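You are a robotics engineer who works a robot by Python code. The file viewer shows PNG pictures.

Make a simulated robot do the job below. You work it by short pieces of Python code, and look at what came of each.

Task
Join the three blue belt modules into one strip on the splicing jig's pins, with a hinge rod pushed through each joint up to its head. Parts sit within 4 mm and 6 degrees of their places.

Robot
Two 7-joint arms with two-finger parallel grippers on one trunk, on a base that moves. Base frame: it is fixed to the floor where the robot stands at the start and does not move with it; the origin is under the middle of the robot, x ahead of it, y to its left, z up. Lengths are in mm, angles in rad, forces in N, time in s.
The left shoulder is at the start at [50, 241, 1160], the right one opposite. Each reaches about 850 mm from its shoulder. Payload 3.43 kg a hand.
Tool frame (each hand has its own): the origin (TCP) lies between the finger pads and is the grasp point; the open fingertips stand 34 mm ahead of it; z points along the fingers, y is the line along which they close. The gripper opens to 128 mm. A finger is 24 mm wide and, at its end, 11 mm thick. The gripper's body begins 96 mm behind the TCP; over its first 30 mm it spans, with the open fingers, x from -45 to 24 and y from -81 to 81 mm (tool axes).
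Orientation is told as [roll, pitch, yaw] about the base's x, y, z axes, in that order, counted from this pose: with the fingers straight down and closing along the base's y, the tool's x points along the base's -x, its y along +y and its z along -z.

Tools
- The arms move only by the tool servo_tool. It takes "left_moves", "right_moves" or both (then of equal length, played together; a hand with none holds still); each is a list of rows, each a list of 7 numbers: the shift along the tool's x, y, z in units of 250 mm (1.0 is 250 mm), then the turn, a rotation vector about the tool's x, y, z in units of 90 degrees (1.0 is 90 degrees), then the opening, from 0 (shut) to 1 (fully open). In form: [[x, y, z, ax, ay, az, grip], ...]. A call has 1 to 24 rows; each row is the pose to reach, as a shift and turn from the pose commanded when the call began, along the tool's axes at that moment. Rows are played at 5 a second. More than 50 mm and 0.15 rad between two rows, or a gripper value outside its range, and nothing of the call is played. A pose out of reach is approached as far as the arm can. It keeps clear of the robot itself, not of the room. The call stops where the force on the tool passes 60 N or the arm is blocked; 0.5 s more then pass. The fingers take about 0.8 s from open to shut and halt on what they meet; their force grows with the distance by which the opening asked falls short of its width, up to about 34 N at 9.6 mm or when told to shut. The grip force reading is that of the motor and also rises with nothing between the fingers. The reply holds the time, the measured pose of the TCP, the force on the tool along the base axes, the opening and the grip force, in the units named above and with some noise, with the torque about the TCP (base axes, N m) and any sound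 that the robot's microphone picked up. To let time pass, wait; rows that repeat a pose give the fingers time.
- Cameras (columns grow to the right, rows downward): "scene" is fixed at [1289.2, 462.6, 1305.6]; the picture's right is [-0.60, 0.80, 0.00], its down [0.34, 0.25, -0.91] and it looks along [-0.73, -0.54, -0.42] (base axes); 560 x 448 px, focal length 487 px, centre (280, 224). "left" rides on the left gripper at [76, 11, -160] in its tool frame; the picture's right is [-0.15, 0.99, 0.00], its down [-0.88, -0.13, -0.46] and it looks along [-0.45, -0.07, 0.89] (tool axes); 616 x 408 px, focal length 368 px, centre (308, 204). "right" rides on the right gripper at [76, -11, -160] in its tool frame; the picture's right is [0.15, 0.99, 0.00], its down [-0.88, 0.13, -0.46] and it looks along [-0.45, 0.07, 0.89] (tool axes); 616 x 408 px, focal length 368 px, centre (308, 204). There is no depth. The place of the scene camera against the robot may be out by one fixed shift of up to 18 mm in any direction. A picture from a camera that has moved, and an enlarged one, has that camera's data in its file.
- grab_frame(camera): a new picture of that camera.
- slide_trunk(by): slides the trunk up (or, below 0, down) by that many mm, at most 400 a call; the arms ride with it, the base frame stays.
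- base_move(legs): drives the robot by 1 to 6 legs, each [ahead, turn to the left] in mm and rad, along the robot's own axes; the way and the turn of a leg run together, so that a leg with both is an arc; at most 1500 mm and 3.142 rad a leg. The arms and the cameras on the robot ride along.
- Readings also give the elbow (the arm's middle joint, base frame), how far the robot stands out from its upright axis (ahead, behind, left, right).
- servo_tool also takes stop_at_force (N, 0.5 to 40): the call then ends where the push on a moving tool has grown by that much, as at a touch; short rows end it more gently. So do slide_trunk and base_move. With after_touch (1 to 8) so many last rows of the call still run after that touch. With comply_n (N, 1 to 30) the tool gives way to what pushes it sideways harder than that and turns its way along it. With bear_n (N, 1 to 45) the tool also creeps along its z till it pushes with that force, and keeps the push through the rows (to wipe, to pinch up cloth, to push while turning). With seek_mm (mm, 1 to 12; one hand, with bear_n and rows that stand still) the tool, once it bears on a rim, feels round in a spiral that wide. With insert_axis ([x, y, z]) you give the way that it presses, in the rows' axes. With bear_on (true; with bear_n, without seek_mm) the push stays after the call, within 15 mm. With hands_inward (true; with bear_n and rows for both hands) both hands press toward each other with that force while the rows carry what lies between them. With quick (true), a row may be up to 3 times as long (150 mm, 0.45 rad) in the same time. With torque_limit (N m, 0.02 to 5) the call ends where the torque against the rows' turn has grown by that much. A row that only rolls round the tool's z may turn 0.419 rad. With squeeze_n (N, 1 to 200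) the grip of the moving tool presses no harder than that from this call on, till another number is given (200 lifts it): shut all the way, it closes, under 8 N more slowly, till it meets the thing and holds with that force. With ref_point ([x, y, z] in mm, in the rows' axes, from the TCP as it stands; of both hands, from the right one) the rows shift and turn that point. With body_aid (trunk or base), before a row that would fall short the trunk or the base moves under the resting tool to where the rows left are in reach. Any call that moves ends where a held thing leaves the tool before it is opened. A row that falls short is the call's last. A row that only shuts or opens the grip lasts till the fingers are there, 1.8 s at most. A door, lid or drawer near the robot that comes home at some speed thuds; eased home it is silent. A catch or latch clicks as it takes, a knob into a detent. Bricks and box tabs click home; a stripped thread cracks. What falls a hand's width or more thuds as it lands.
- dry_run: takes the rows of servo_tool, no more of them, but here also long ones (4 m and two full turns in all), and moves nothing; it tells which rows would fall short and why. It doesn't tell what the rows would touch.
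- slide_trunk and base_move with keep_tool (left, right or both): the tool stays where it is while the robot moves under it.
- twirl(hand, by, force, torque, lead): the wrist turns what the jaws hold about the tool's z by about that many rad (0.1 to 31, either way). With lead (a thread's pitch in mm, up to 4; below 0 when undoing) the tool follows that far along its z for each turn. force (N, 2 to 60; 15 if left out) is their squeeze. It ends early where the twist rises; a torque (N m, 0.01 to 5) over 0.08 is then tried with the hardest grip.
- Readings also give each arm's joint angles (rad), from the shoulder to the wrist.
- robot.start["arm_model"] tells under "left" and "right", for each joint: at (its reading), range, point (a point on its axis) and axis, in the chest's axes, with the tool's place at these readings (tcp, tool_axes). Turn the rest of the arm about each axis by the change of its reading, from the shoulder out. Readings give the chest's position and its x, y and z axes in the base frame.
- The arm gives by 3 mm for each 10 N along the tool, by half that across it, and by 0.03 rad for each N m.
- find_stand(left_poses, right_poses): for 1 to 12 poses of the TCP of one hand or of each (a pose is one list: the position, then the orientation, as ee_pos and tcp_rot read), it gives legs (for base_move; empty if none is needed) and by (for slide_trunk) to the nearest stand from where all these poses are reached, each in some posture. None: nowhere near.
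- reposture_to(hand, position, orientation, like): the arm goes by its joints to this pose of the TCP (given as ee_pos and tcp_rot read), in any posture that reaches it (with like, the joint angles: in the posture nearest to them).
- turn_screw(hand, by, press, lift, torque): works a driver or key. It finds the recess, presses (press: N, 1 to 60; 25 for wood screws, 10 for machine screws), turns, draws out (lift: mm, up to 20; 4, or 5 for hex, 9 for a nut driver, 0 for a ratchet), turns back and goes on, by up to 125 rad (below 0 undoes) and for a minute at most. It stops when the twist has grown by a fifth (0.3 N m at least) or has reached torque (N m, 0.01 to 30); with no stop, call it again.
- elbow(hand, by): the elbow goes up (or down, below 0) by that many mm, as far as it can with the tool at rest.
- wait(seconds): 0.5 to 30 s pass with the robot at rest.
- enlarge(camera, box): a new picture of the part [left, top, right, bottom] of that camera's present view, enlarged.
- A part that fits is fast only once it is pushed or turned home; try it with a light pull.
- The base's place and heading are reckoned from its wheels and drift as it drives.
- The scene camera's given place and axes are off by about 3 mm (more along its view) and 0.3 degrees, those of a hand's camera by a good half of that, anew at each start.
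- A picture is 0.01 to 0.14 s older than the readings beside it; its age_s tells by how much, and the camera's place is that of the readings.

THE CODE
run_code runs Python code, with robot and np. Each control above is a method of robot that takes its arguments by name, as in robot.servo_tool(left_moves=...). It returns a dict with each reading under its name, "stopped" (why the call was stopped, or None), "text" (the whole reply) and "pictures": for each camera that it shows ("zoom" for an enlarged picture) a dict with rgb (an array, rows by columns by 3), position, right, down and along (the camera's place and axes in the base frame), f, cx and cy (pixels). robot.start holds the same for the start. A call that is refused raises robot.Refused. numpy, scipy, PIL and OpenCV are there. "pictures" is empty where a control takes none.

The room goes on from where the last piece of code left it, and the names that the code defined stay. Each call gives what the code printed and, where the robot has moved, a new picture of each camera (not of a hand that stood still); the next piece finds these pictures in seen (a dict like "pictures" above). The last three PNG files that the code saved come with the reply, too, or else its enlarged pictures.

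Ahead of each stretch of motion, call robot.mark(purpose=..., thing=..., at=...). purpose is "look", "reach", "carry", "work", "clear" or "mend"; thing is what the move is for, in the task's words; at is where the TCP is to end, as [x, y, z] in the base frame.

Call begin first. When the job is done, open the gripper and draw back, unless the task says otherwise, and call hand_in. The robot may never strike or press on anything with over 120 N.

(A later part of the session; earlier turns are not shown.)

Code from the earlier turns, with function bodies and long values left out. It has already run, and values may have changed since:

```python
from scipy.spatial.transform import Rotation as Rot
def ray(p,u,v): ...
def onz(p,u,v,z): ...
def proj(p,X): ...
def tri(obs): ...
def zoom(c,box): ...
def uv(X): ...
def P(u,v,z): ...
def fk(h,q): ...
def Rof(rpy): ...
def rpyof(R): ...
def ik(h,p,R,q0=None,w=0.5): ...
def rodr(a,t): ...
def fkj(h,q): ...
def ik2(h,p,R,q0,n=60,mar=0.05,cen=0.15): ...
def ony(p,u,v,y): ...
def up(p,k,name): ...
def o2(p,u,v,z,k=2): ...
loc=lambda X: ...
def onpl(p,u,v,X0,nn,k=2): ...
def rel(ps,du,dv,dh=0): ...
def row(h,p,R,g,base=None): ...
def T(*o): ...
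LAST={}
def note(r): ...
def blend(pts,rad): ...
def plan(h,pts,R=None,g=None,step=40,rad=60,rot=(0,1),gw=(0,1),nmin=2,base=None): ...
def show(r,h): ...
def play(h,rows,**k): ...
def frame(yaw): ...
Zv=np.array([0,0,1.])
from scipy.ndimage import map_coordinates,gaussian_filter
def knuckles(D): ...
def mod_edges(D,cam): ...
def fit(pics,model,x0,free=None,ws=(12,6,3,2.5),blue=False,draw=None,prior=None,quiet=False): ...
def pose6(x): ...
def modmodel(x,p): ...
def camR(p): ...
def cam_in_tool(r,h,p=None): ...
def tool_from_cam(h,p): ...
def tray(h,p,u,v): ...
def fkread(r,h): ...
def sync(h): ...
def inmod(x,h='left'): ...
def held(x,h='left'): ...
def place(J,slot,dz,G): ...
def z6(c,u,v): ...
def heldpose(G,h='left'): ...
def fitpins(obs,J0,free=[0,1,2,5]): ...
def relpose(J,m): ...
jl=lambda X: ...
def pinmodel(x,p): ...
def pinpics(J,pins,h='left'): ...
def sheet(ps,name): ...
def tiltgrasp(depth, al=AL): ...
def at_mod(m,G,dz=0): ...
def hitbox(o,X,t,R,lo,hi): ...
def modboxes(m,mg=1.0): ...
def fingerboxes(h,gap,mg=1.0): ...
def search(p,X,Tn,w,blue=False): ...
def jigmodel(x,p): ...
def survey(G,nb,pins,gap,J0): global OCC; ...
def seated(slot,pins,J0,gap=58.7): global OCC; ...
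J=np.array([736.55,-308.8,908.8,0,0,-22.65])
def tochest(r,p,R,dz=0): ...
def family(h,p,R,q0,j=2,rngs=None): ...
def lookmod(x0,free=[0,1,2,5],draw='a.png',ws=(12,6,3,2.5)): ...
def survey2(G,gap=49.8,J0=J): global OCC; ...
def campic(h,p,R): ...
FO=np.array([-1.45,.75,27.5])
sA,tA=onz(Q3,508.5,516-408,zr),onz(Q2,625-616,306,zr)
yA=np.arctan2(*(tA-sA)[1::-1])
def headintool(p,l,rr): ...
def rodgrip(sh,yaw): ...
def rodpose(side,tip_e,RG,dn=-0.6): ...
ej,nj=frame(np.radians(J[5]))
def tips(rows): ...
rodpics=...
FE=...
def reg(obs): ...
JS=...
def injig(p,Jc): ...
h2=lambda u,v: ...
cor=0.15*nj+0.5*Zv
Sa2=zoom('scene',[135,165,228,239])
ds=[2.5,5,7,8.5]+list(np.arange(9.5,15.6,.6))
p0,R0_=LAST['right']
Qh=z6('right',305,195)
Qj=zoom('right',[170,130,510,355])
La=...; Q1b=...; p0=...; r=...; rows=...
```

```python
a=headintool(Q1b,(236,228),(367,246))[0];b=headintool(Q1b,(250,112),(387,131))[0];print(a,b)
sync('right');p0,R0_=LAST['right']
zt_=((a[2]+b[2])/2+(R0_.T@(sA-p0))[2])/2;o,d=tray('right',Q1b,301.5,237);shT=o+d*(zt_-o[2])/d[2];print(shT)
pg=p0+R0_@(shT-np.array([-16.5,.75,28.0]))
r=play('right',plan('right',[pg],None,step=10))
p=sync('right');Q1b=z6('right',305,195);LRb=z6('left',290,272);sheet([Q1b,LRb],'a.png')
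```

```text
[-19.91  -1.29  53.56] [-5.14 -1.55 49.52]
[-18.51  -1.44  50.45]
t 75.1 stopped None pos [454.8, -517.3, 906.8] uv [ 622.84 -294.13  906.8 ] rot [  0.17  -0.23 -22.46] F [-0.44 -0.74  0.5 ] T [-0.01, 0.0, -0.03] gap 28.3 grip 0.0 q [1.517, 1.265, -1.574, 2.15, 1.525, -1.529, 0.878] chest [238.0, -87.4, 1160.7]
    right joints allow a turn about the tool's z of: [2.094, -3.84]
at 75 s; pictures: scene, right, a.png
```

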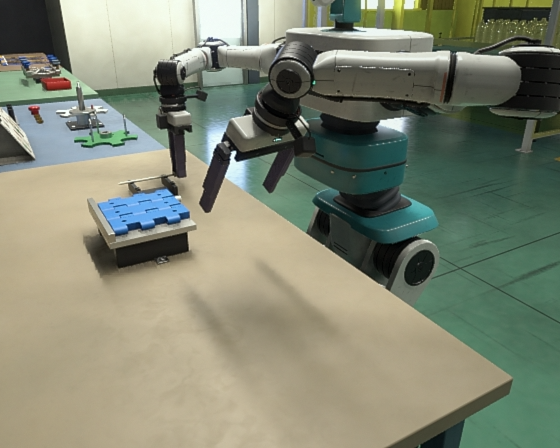

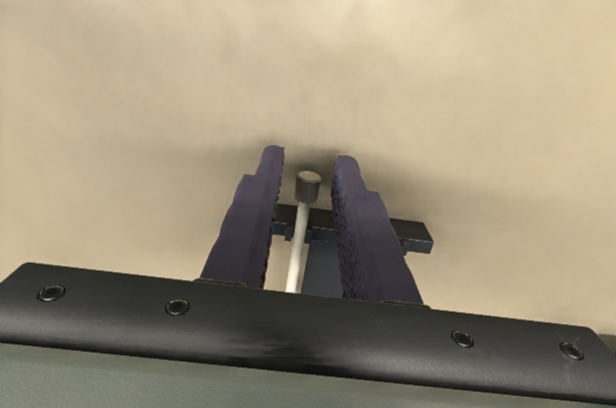

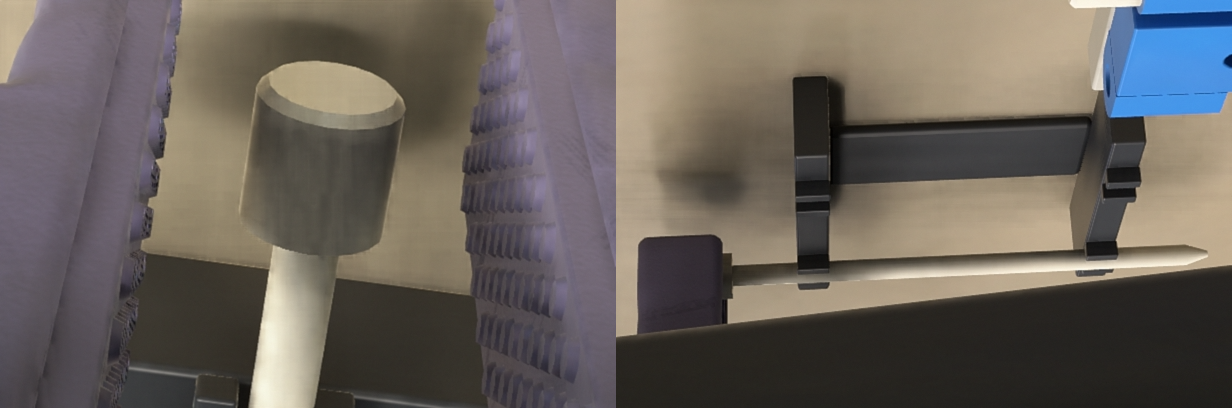

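```python
print(headintool(Q1b,(239,213),(384,235)))
r=play('right',[[0,0,0,0,0,0,0]])
sync('right');RG=rodgrip([-16.2,.75,28.0],np.radians(-22.46))
pt,Rt=rodpose(1,-75.7-12,RG,dn=-.45);pt=pt+0.3*Zv;p0=LAST['right'][0];print(uv(pt),np.degrees(rpyof(Rt)))
rows=plan('right',[p0+Zv*50,pt-nj*140-10*ej+Zv*18,pt-nj*35-9*ej+Zv*16,pt],None,rad=45,step=36)
tips(rows)
d=robot.dry_run(right_moves=rows+[row('right',*rodpose(1,72.3,RG),0,LAST['right'])]);print(len(rows),d['text'])
if 'every row' in d['text'] and 11<r['right_finger_gap']<14:
    robot.mark(purpose='carry',thing='second hinge rod',at=list(pt))
    r=play('right',rows)
    La,Lb,Sa=rodpics(1);Q1d=z6('right',305,195);Q2d=z6('right',295,258);sheet([Q1d,Q2d],'b.png');up(La,2,'a.png');up(Sa,2,'c.png')
```

```text
(array([-16.54,   1.35,  29.14]), array([-15.74,   1.24,  27.5 ]))
t 75.9 stopped None pos [454.7, -517.5, 906.8] uv [ 622.83 -294.35  906.8 ] rot [  0.11  -0.11 -22.52] F [ 1.1  -0.28 -0.2 ] T [0.05, -0.01, -0.01] gap 11.9 grip 33.9 q [1.517, 1.267, -1.574, 2.15, 1.525, -1.529, 0.88] chest [238.0, -87.4, 1160.7]
    left_mean force: [0.16, -0.22, 0.2]
    right_mean force: [0.03, -0.35, 0.02]
    right joints allow a turn about the tool's z of: [2.094, -3.84]
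[546.32  30.02 945.04] [  0.14  -0.2  -22.91]
[ 788.67 -292.18  888.36] [ 787.33 -289.31  904.17] [ 781.98 -277.83  921.12] [ 771.6  -255.58  929.28] [ 758.89 -228.35  930.54] [ 744.95 -198.48  931.79] [ 730.26 -166.98  933.11] [ 715.77 -134.73  934.39] [ 706.12 -101.37  935.01] [702.39 -68.64 934.86] [702.26 -38.57 934.17] [703.41 -12.56 931.47] [705.71   8.29 926.87] [708.4   23.39 921.73] [710.59  32.8  917.61] 
15 every row is in reach
t 79.4 stopped None pos [513.1, -187.9, 946.9] uv [545.52  31.33 946.9 ] rot [  0.    -0.23 -22.57] F [ 0.38 -0.38 -0.8 ] T [0.01, -0.03, -0.02] gap 11.9 grip 33.6 q [1.644, 0.183, -1.56, 2.042, 1.644, -1.562, 1.852] chest [237.9, -87.5, 1160.9]
    right joints allow a turn about the tool's z of: [1.92, -4.712]
at 79 s; pictures: scene, right, b.png, a.png, c.png
```

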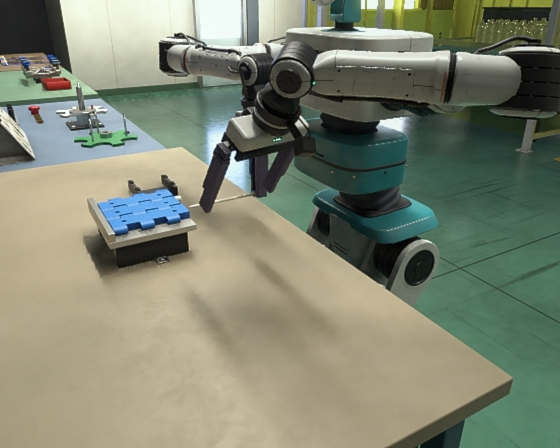

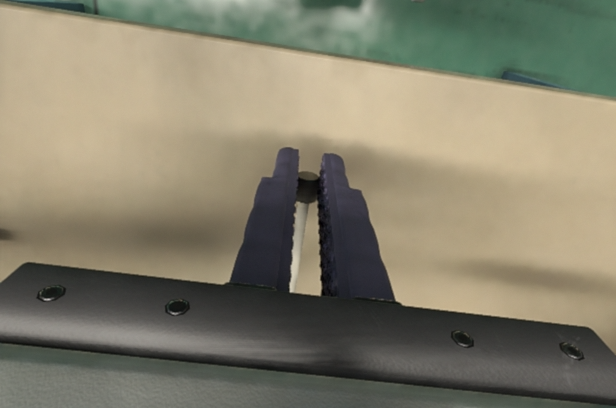

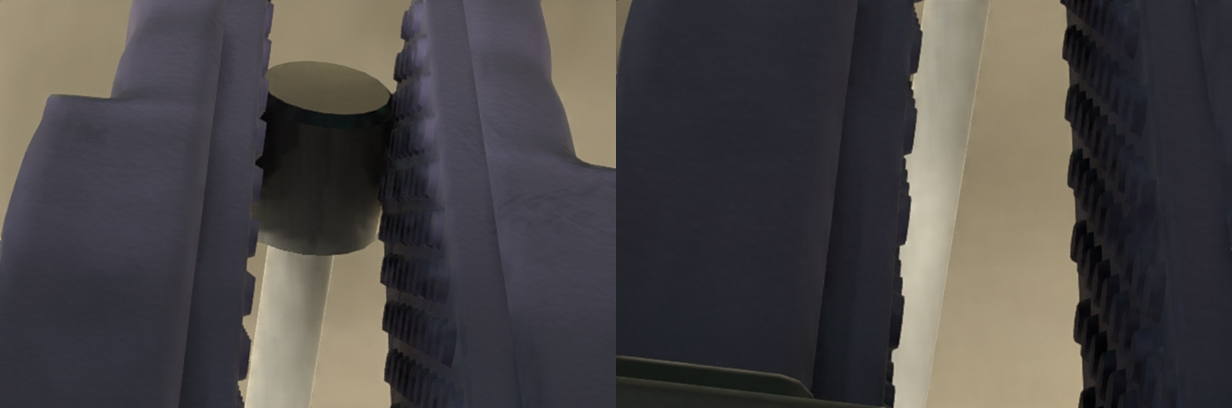

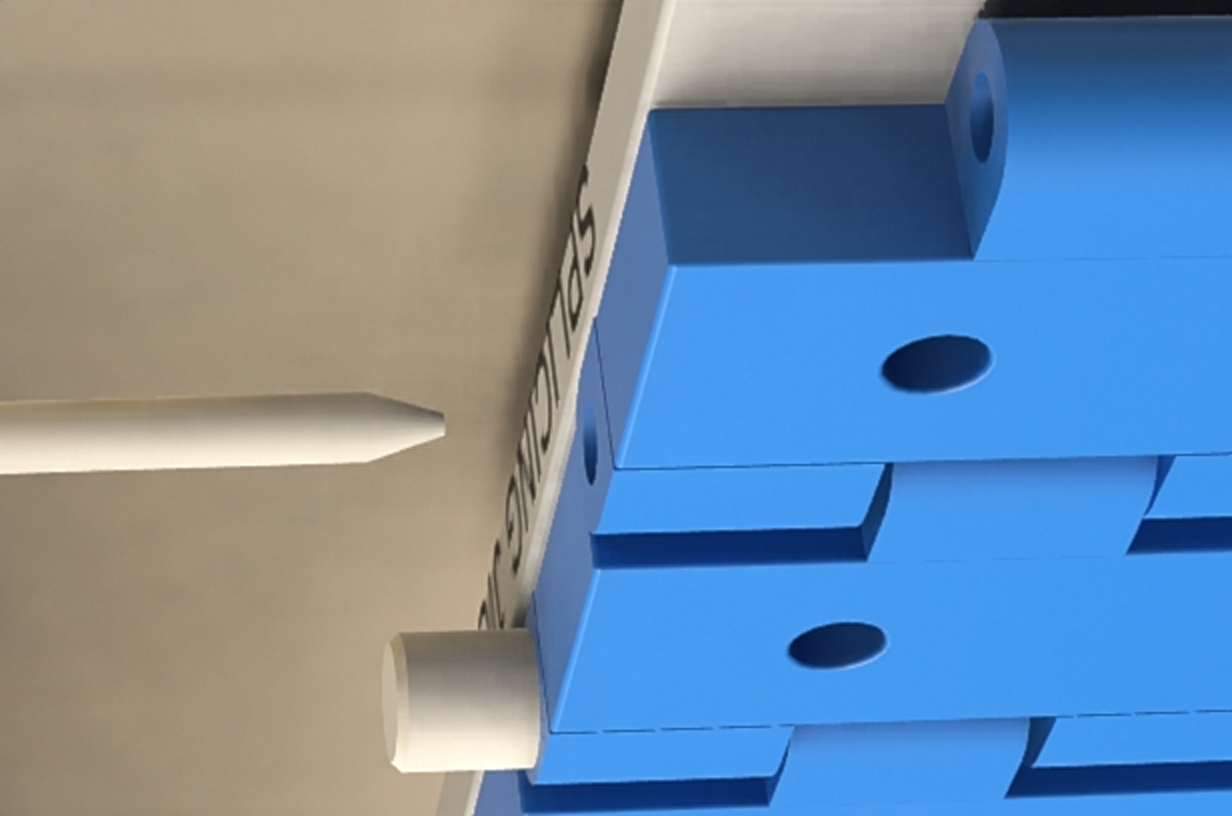

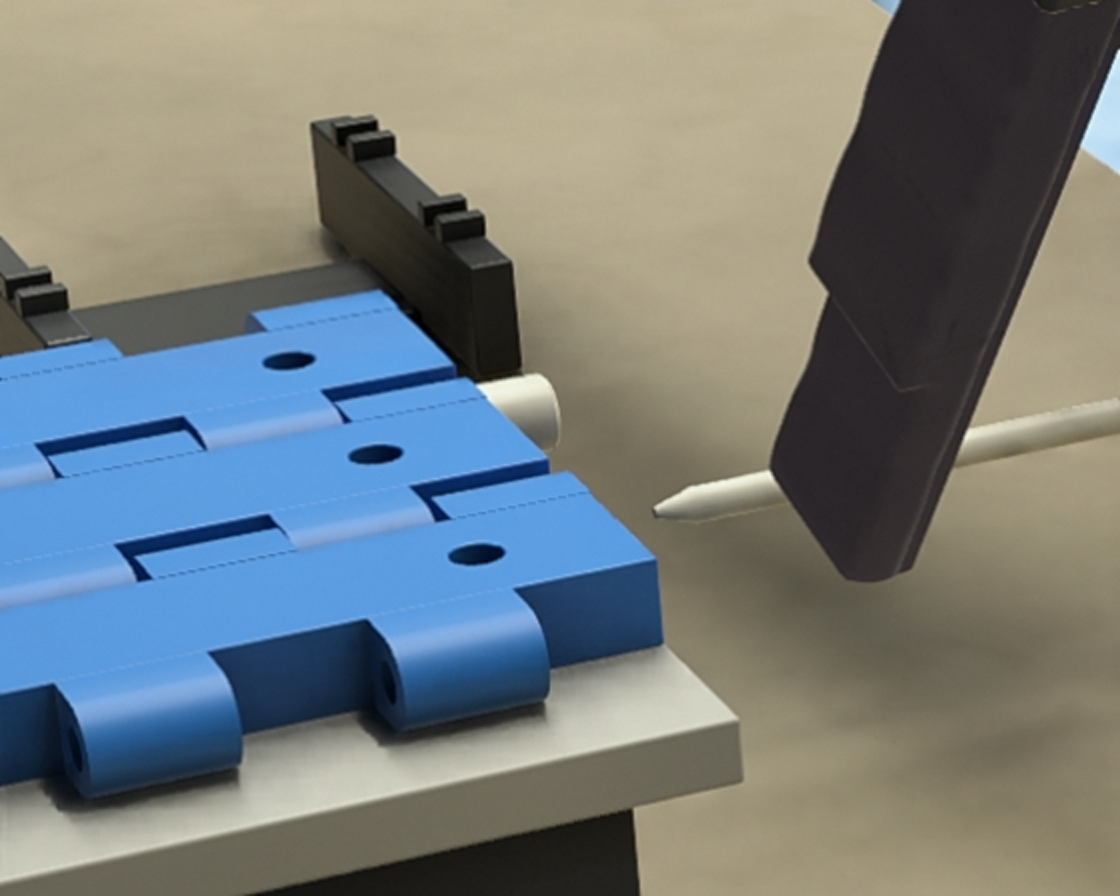

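```python
FE['c1']=(-75.7,66.7,16);FE['d1']=(-75.7,66.7,0)
JL=reg([(La,'h1',(937,364)),(La,'h0',(837,645)),(La,'c0',(596,570)),(La,'s0',(553,733)),(La,'s1',(617,469)),(La,'b1',(590,445)),(La,'c1',(669,265)),(La,'d1',(648,110))])
tip,e_=tri([(injig(La,JL),*h2(444,424)),(injig(Sa,JS),*h2(655,513))]);print('tip',tip,e_)
def edge(p,v,u0):
    g=np.diff(gaussian_filter(p['rgb'].astype(float).sum(2),1)[v]);w=g[u0-8:u0+8];return u0-8+np.argmin(w)+1
def yawin(pts):
    Q=[]
    for p,q in pts:
        o,d=tray('right',p,*q);Q.append(o+d*(28-o[2])/d[2])
    Q=np.array(Q);k=np.polyfit(-Q[:,0],Q[:,1],1);return np.degrees(k[0]),np.polyval(k,16.3)-3.2
print('first',yawin([(Q1d,(329,265)),(Q1d,(310,400)),(Q2d,(985-616,5)),(Q2d,(917-616,400))]))
yh=yawin([(Q1d,(edge(Q1d,265,331),265)),(Q1d,(edge(Q1d,400,314),400)),(Q2d,(edge(Q2d,5,990-616),5)),(Q2d,(edge(Q2d,400,929-616),400))]);print('second',yh)
t,R=pose6(J);p,Rt=LAST['right'];sh=p+Rt@RG[0];print('kin shoulder',R.T@(sh-t),np.degrees(rpyof(Rt)))
```

```text
[ 735.56 -314.53  908.22   -0.48    0.02  -22.28] res [-0.47 -0.23 -0.06  0.01 -1.1   0.07 -0.45  0.18  0.18  0.14  2.3  -0.35
  0.25  0.9  -0.65 -0.74 -0.48  0.02]
tip [-89.67  26.92   6.62] [np.float64(0.07936207903555072), np.float64(0.07936207903562405)]
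first (np.float64(-0.2657161211942117), np.float64(0.5161995656192713))
second (np.float64(0.3627132444089099), np.float64(0.8061138009395625))
kin shoulder [-237.69   23.62    7.28] [ -0.09   0.   -22.67]
at 79 s; pictures: none, as the robot has not moved
```

```python
sync('right');p0,R0_=LAST['right'];Rn=Rot.from_euler('z',-0.5,degrees=True).as_matrix()@R0_
robot.mark(purpose='work',thing='second hinge rod',at=list(p0+162*ej))
ds=[5,10,13,16,19,23]+list(np.linspace(29,152,18))
rows=[row('right',p0-0.6*nj+(1.3-0.7*d/152)*Zv+d*ej,Rn,0,LAST['right']) for d in ds]
r=play('right',rows,stop_at_force=10)
La=z6('left',318,218);Qh=z6('right',305,205);up(La,2,'a.png');up(Qh,2,'b.png')
```

```text
t 86.2 stopped None pos [653.4, -246.7, 947.5] uv [697.64  33.09 947.5 ] rot [ -0.17   0.   -23.15] F [-0.2   0.46 -0.4 ] T [0.01, -0.04, 0.04] gap 11.9 grip 34.0 q [1.63, 0.166, -1.574, 1.511, 1.628, -1.583, 1.349] chest [238.0, -87.4, 1160.4]
    right joints allow a turn about the tool's z of: [1.571, -4.363]
at 86 s; pictures: scene, right, a.png, b.png
```

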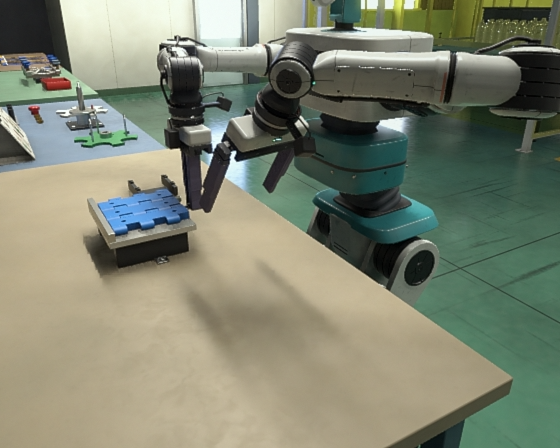

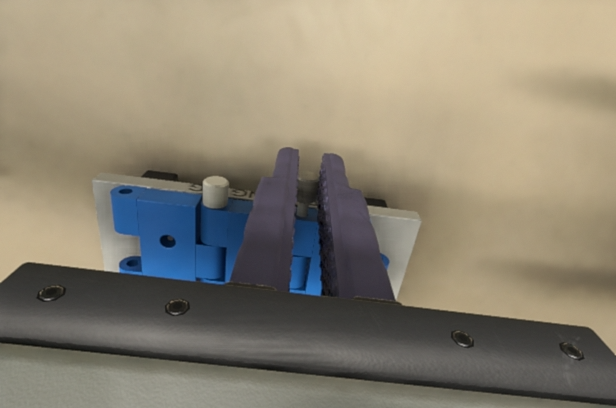

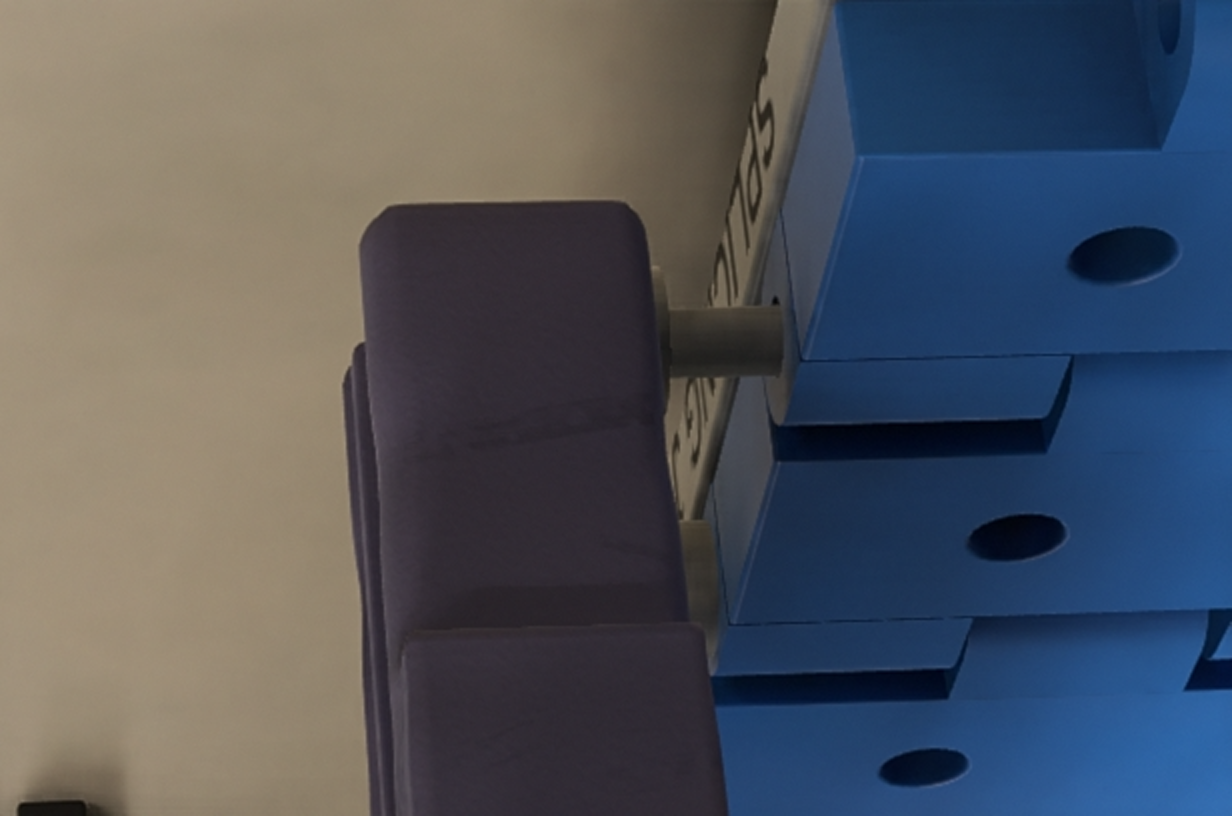

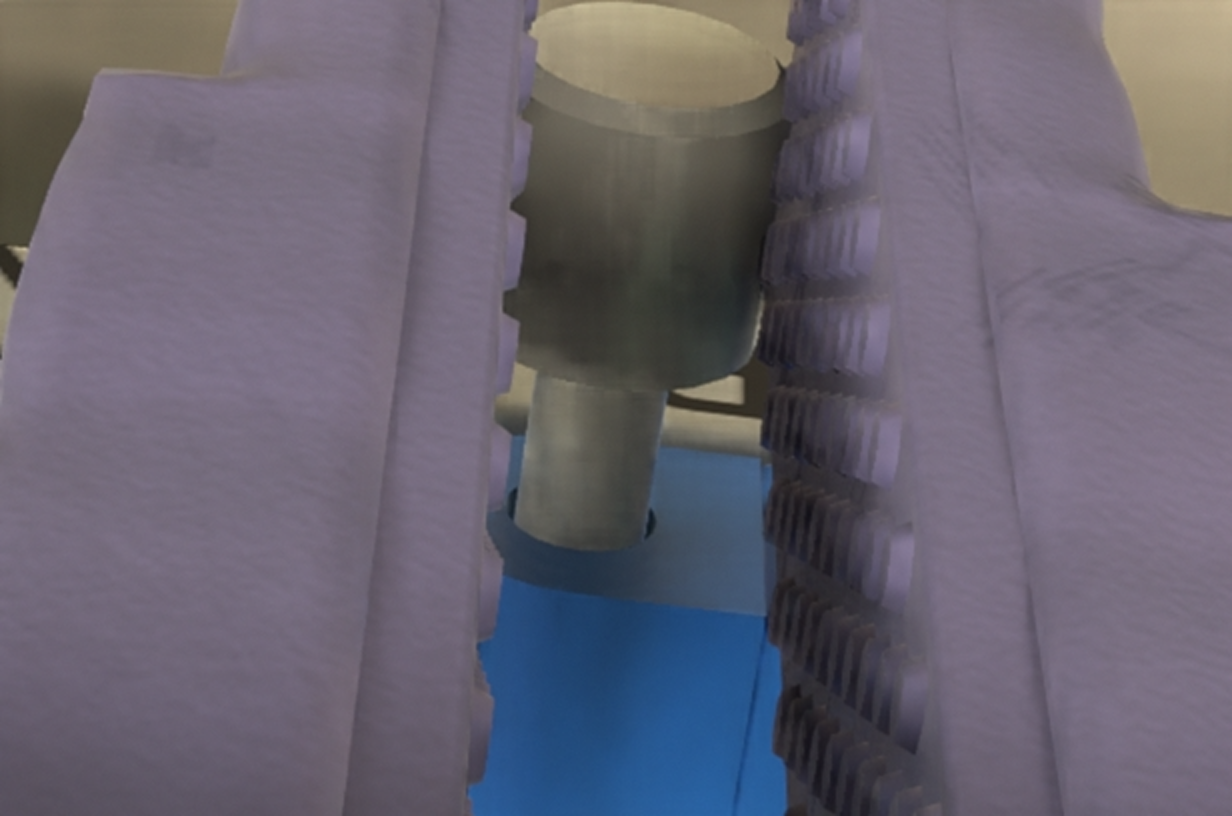

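```python
sync('right');p0,R0_=LAST['right']
ds=[2.5,5,7,8.5]+list(np.arange(9.4,15.0,.6))
rows=[row('right',p0+d*ej,R0_,0,LAST['right']) for d in ds]
r=play('right',rows,stop_at_force=15)
La=z6('left',318,218);Qh=z6('right',305,195);sheet([La,Qh],'a.png')
```

```text
t 89.3 stopped None pos [663.4, -251.5, 947.2] uv [708.72  32.65 947.2 ] rot [ -0.23   0.29 -22.98] F [-7.64 -2.    0.  ] T [0.02, 0.13, -0.01] gap 11.9 grip 34.1 q [1.627, 0.148, -1.573, 1.45, 1.63, -1.588, 1.302] chest [236.4, -87.5, 1161.4]
    right joints allow a turn about the tool's z of: [1.745, -4.189]
at 89 s; pictures: scene, right, a.png
```

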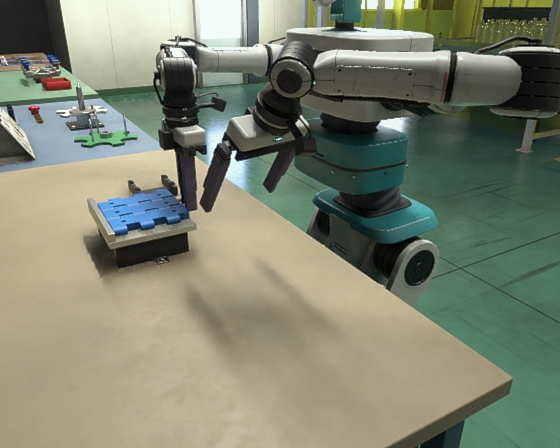

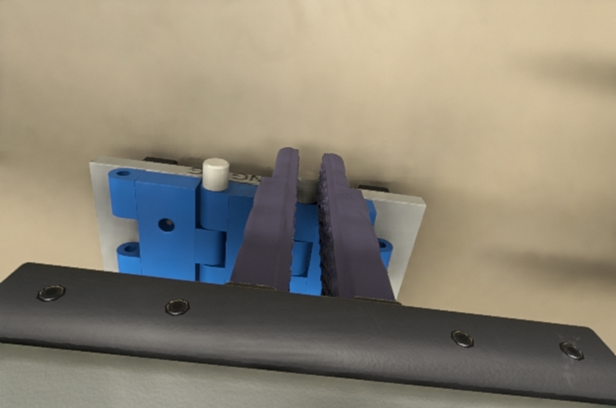

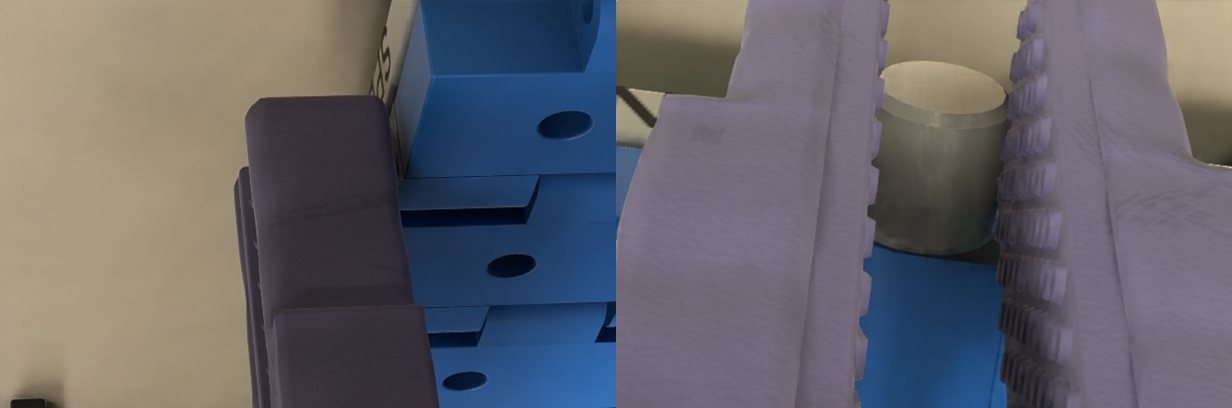

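```python
sync('right');p0,R0_=LAST['right'];end=np.array(P(685,-30,1110))
robot.mark(purpose='clear',thing='second hinge rod',at=list(end))
r=play('right',[row('right',p0-2*ej,R0_,28/128,LAST['right'])])
if r['right_finger_gap']>22:
    sync('right');p0=LAST['right'][0]
    rows=plan('right',[p0-18*ej+Zv*60,end],None,g=1.0,gw=(.3,1),rad=40,step=36)
    d=robot.dry_run(right_moves=rows);print(d['text'])
    if 'every row' in d['text']:
        r=play('right',rows)
        p=sync('right');t,R=pose6(J);a=proj(p,t+R@[-10,0,16])
        Fr=zoom('right',[int(a[0])-125,int(a[1])-90,int(a[0])+125,int(a[1])+76]);Fl=z6('left',335,215);Fs=zoom('scene',[82,172,202,268])
        up(Fr,2,'a.png');up(Fl,2,'b.png');up(Fs,2,'c.png')
```

```text
t 89.9 stopped None pos [664.6, -250.3, 947.1] uv [709.35  34.23 947.1 ] rot [  0.    -0.4  -23.03] F [-0.38 -1.14 -0.4 ] T [-0.02, 0.01, -0.02] gap 28.3 grip 0.0 q [1.628, 0.154, -1.573, 1.463, 1.62, -1.583, 1.311] chest [236.7, -88.1, 1161.4]
    right joints allow a turn about the tool's z of: [1.745, -4.189]
every row is in reach
t 92.1 stopped None pos [618.0, -298.2, 1110.7] uv [ 685.6   -28.24 1110.7 ] rot [  0.11  -0.46 -22.86] F [ 0.11 -0.5  -0.5 ] T [-0.02, 0.05, -0.01] gap 127.9 grip 0.1 q [1.955, 0.319, -1.478, 1.538, 1.93, -1.784, 1.274] chest [236.7, -88.1, 1161.7]
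    right joints allow a turn about the tool's z of: [2.269, -4.189]
at 92 s; pictures: scene, right, a.png, b.png, c.png
```

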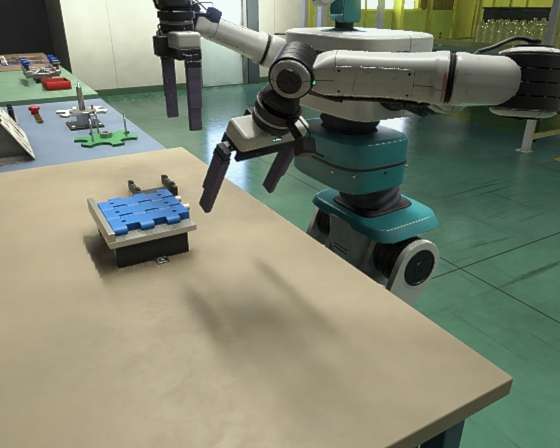

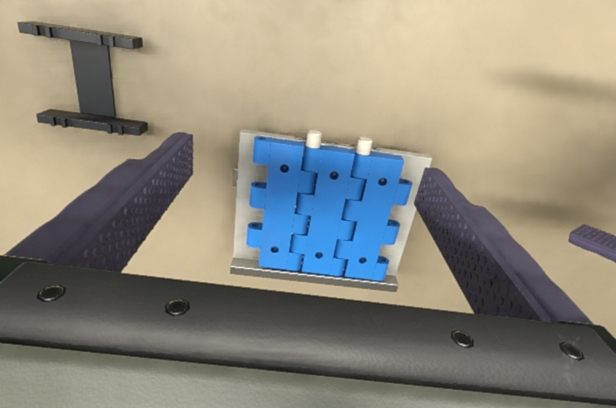

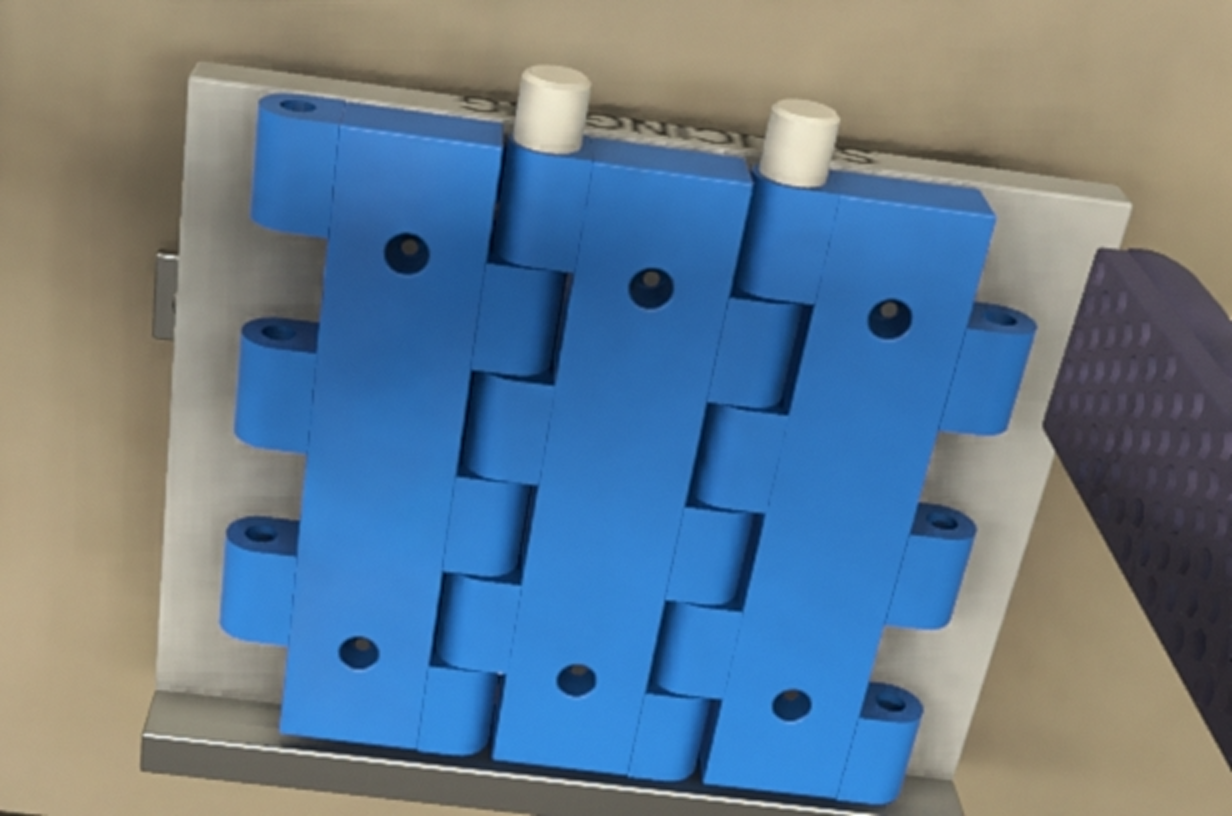

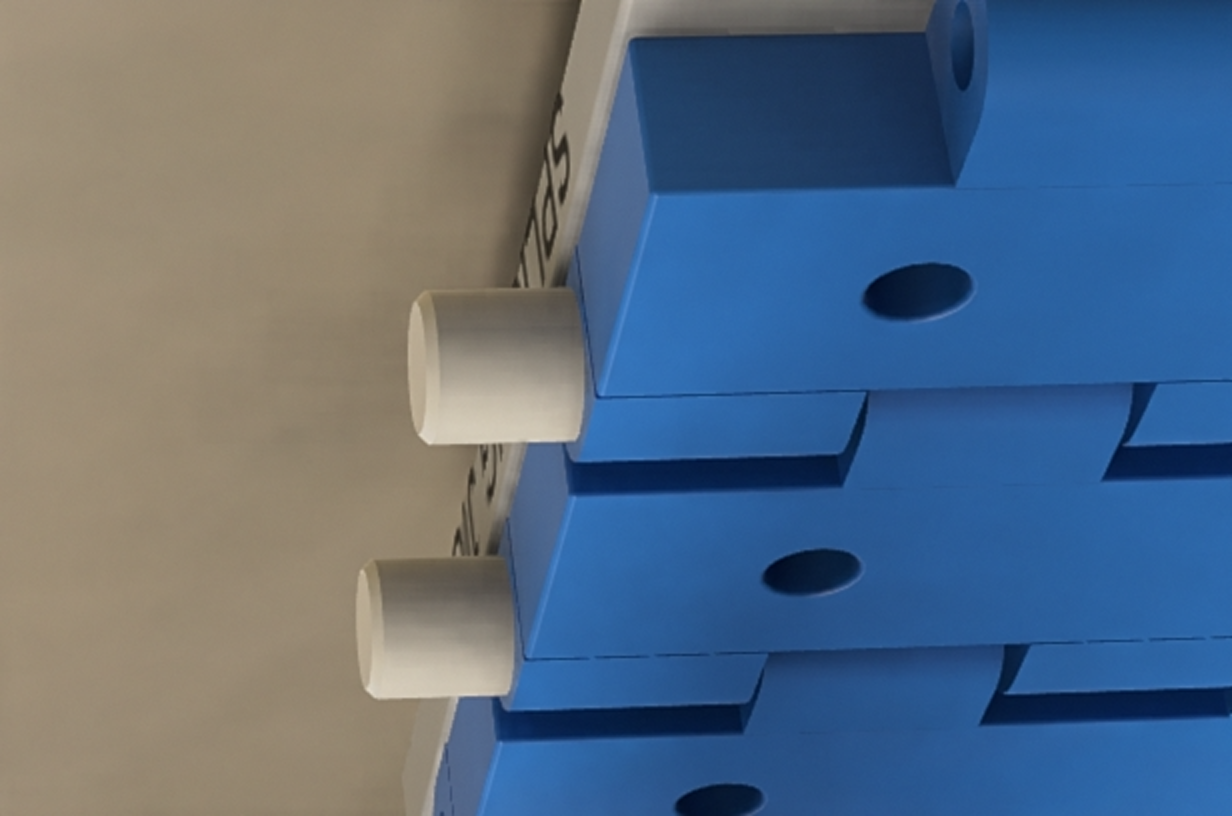

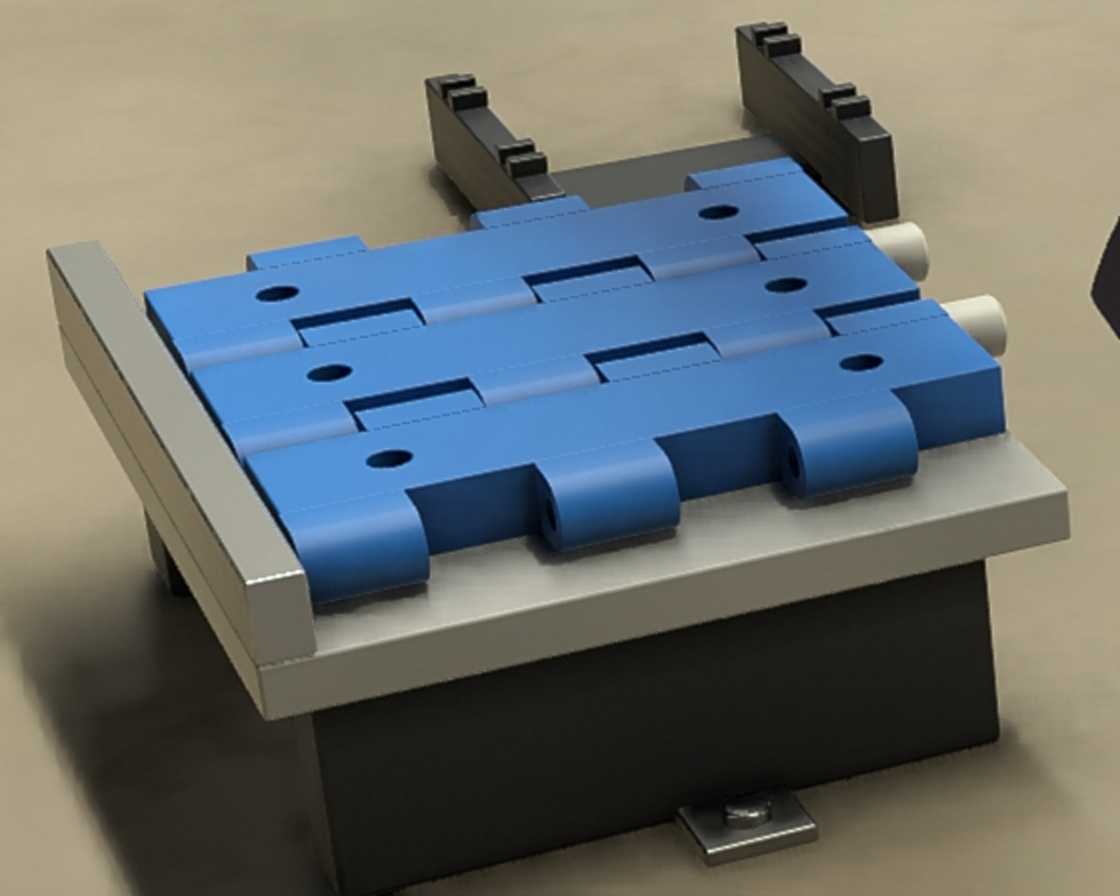

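Request:
hand_in()

```text
Handed in.
```

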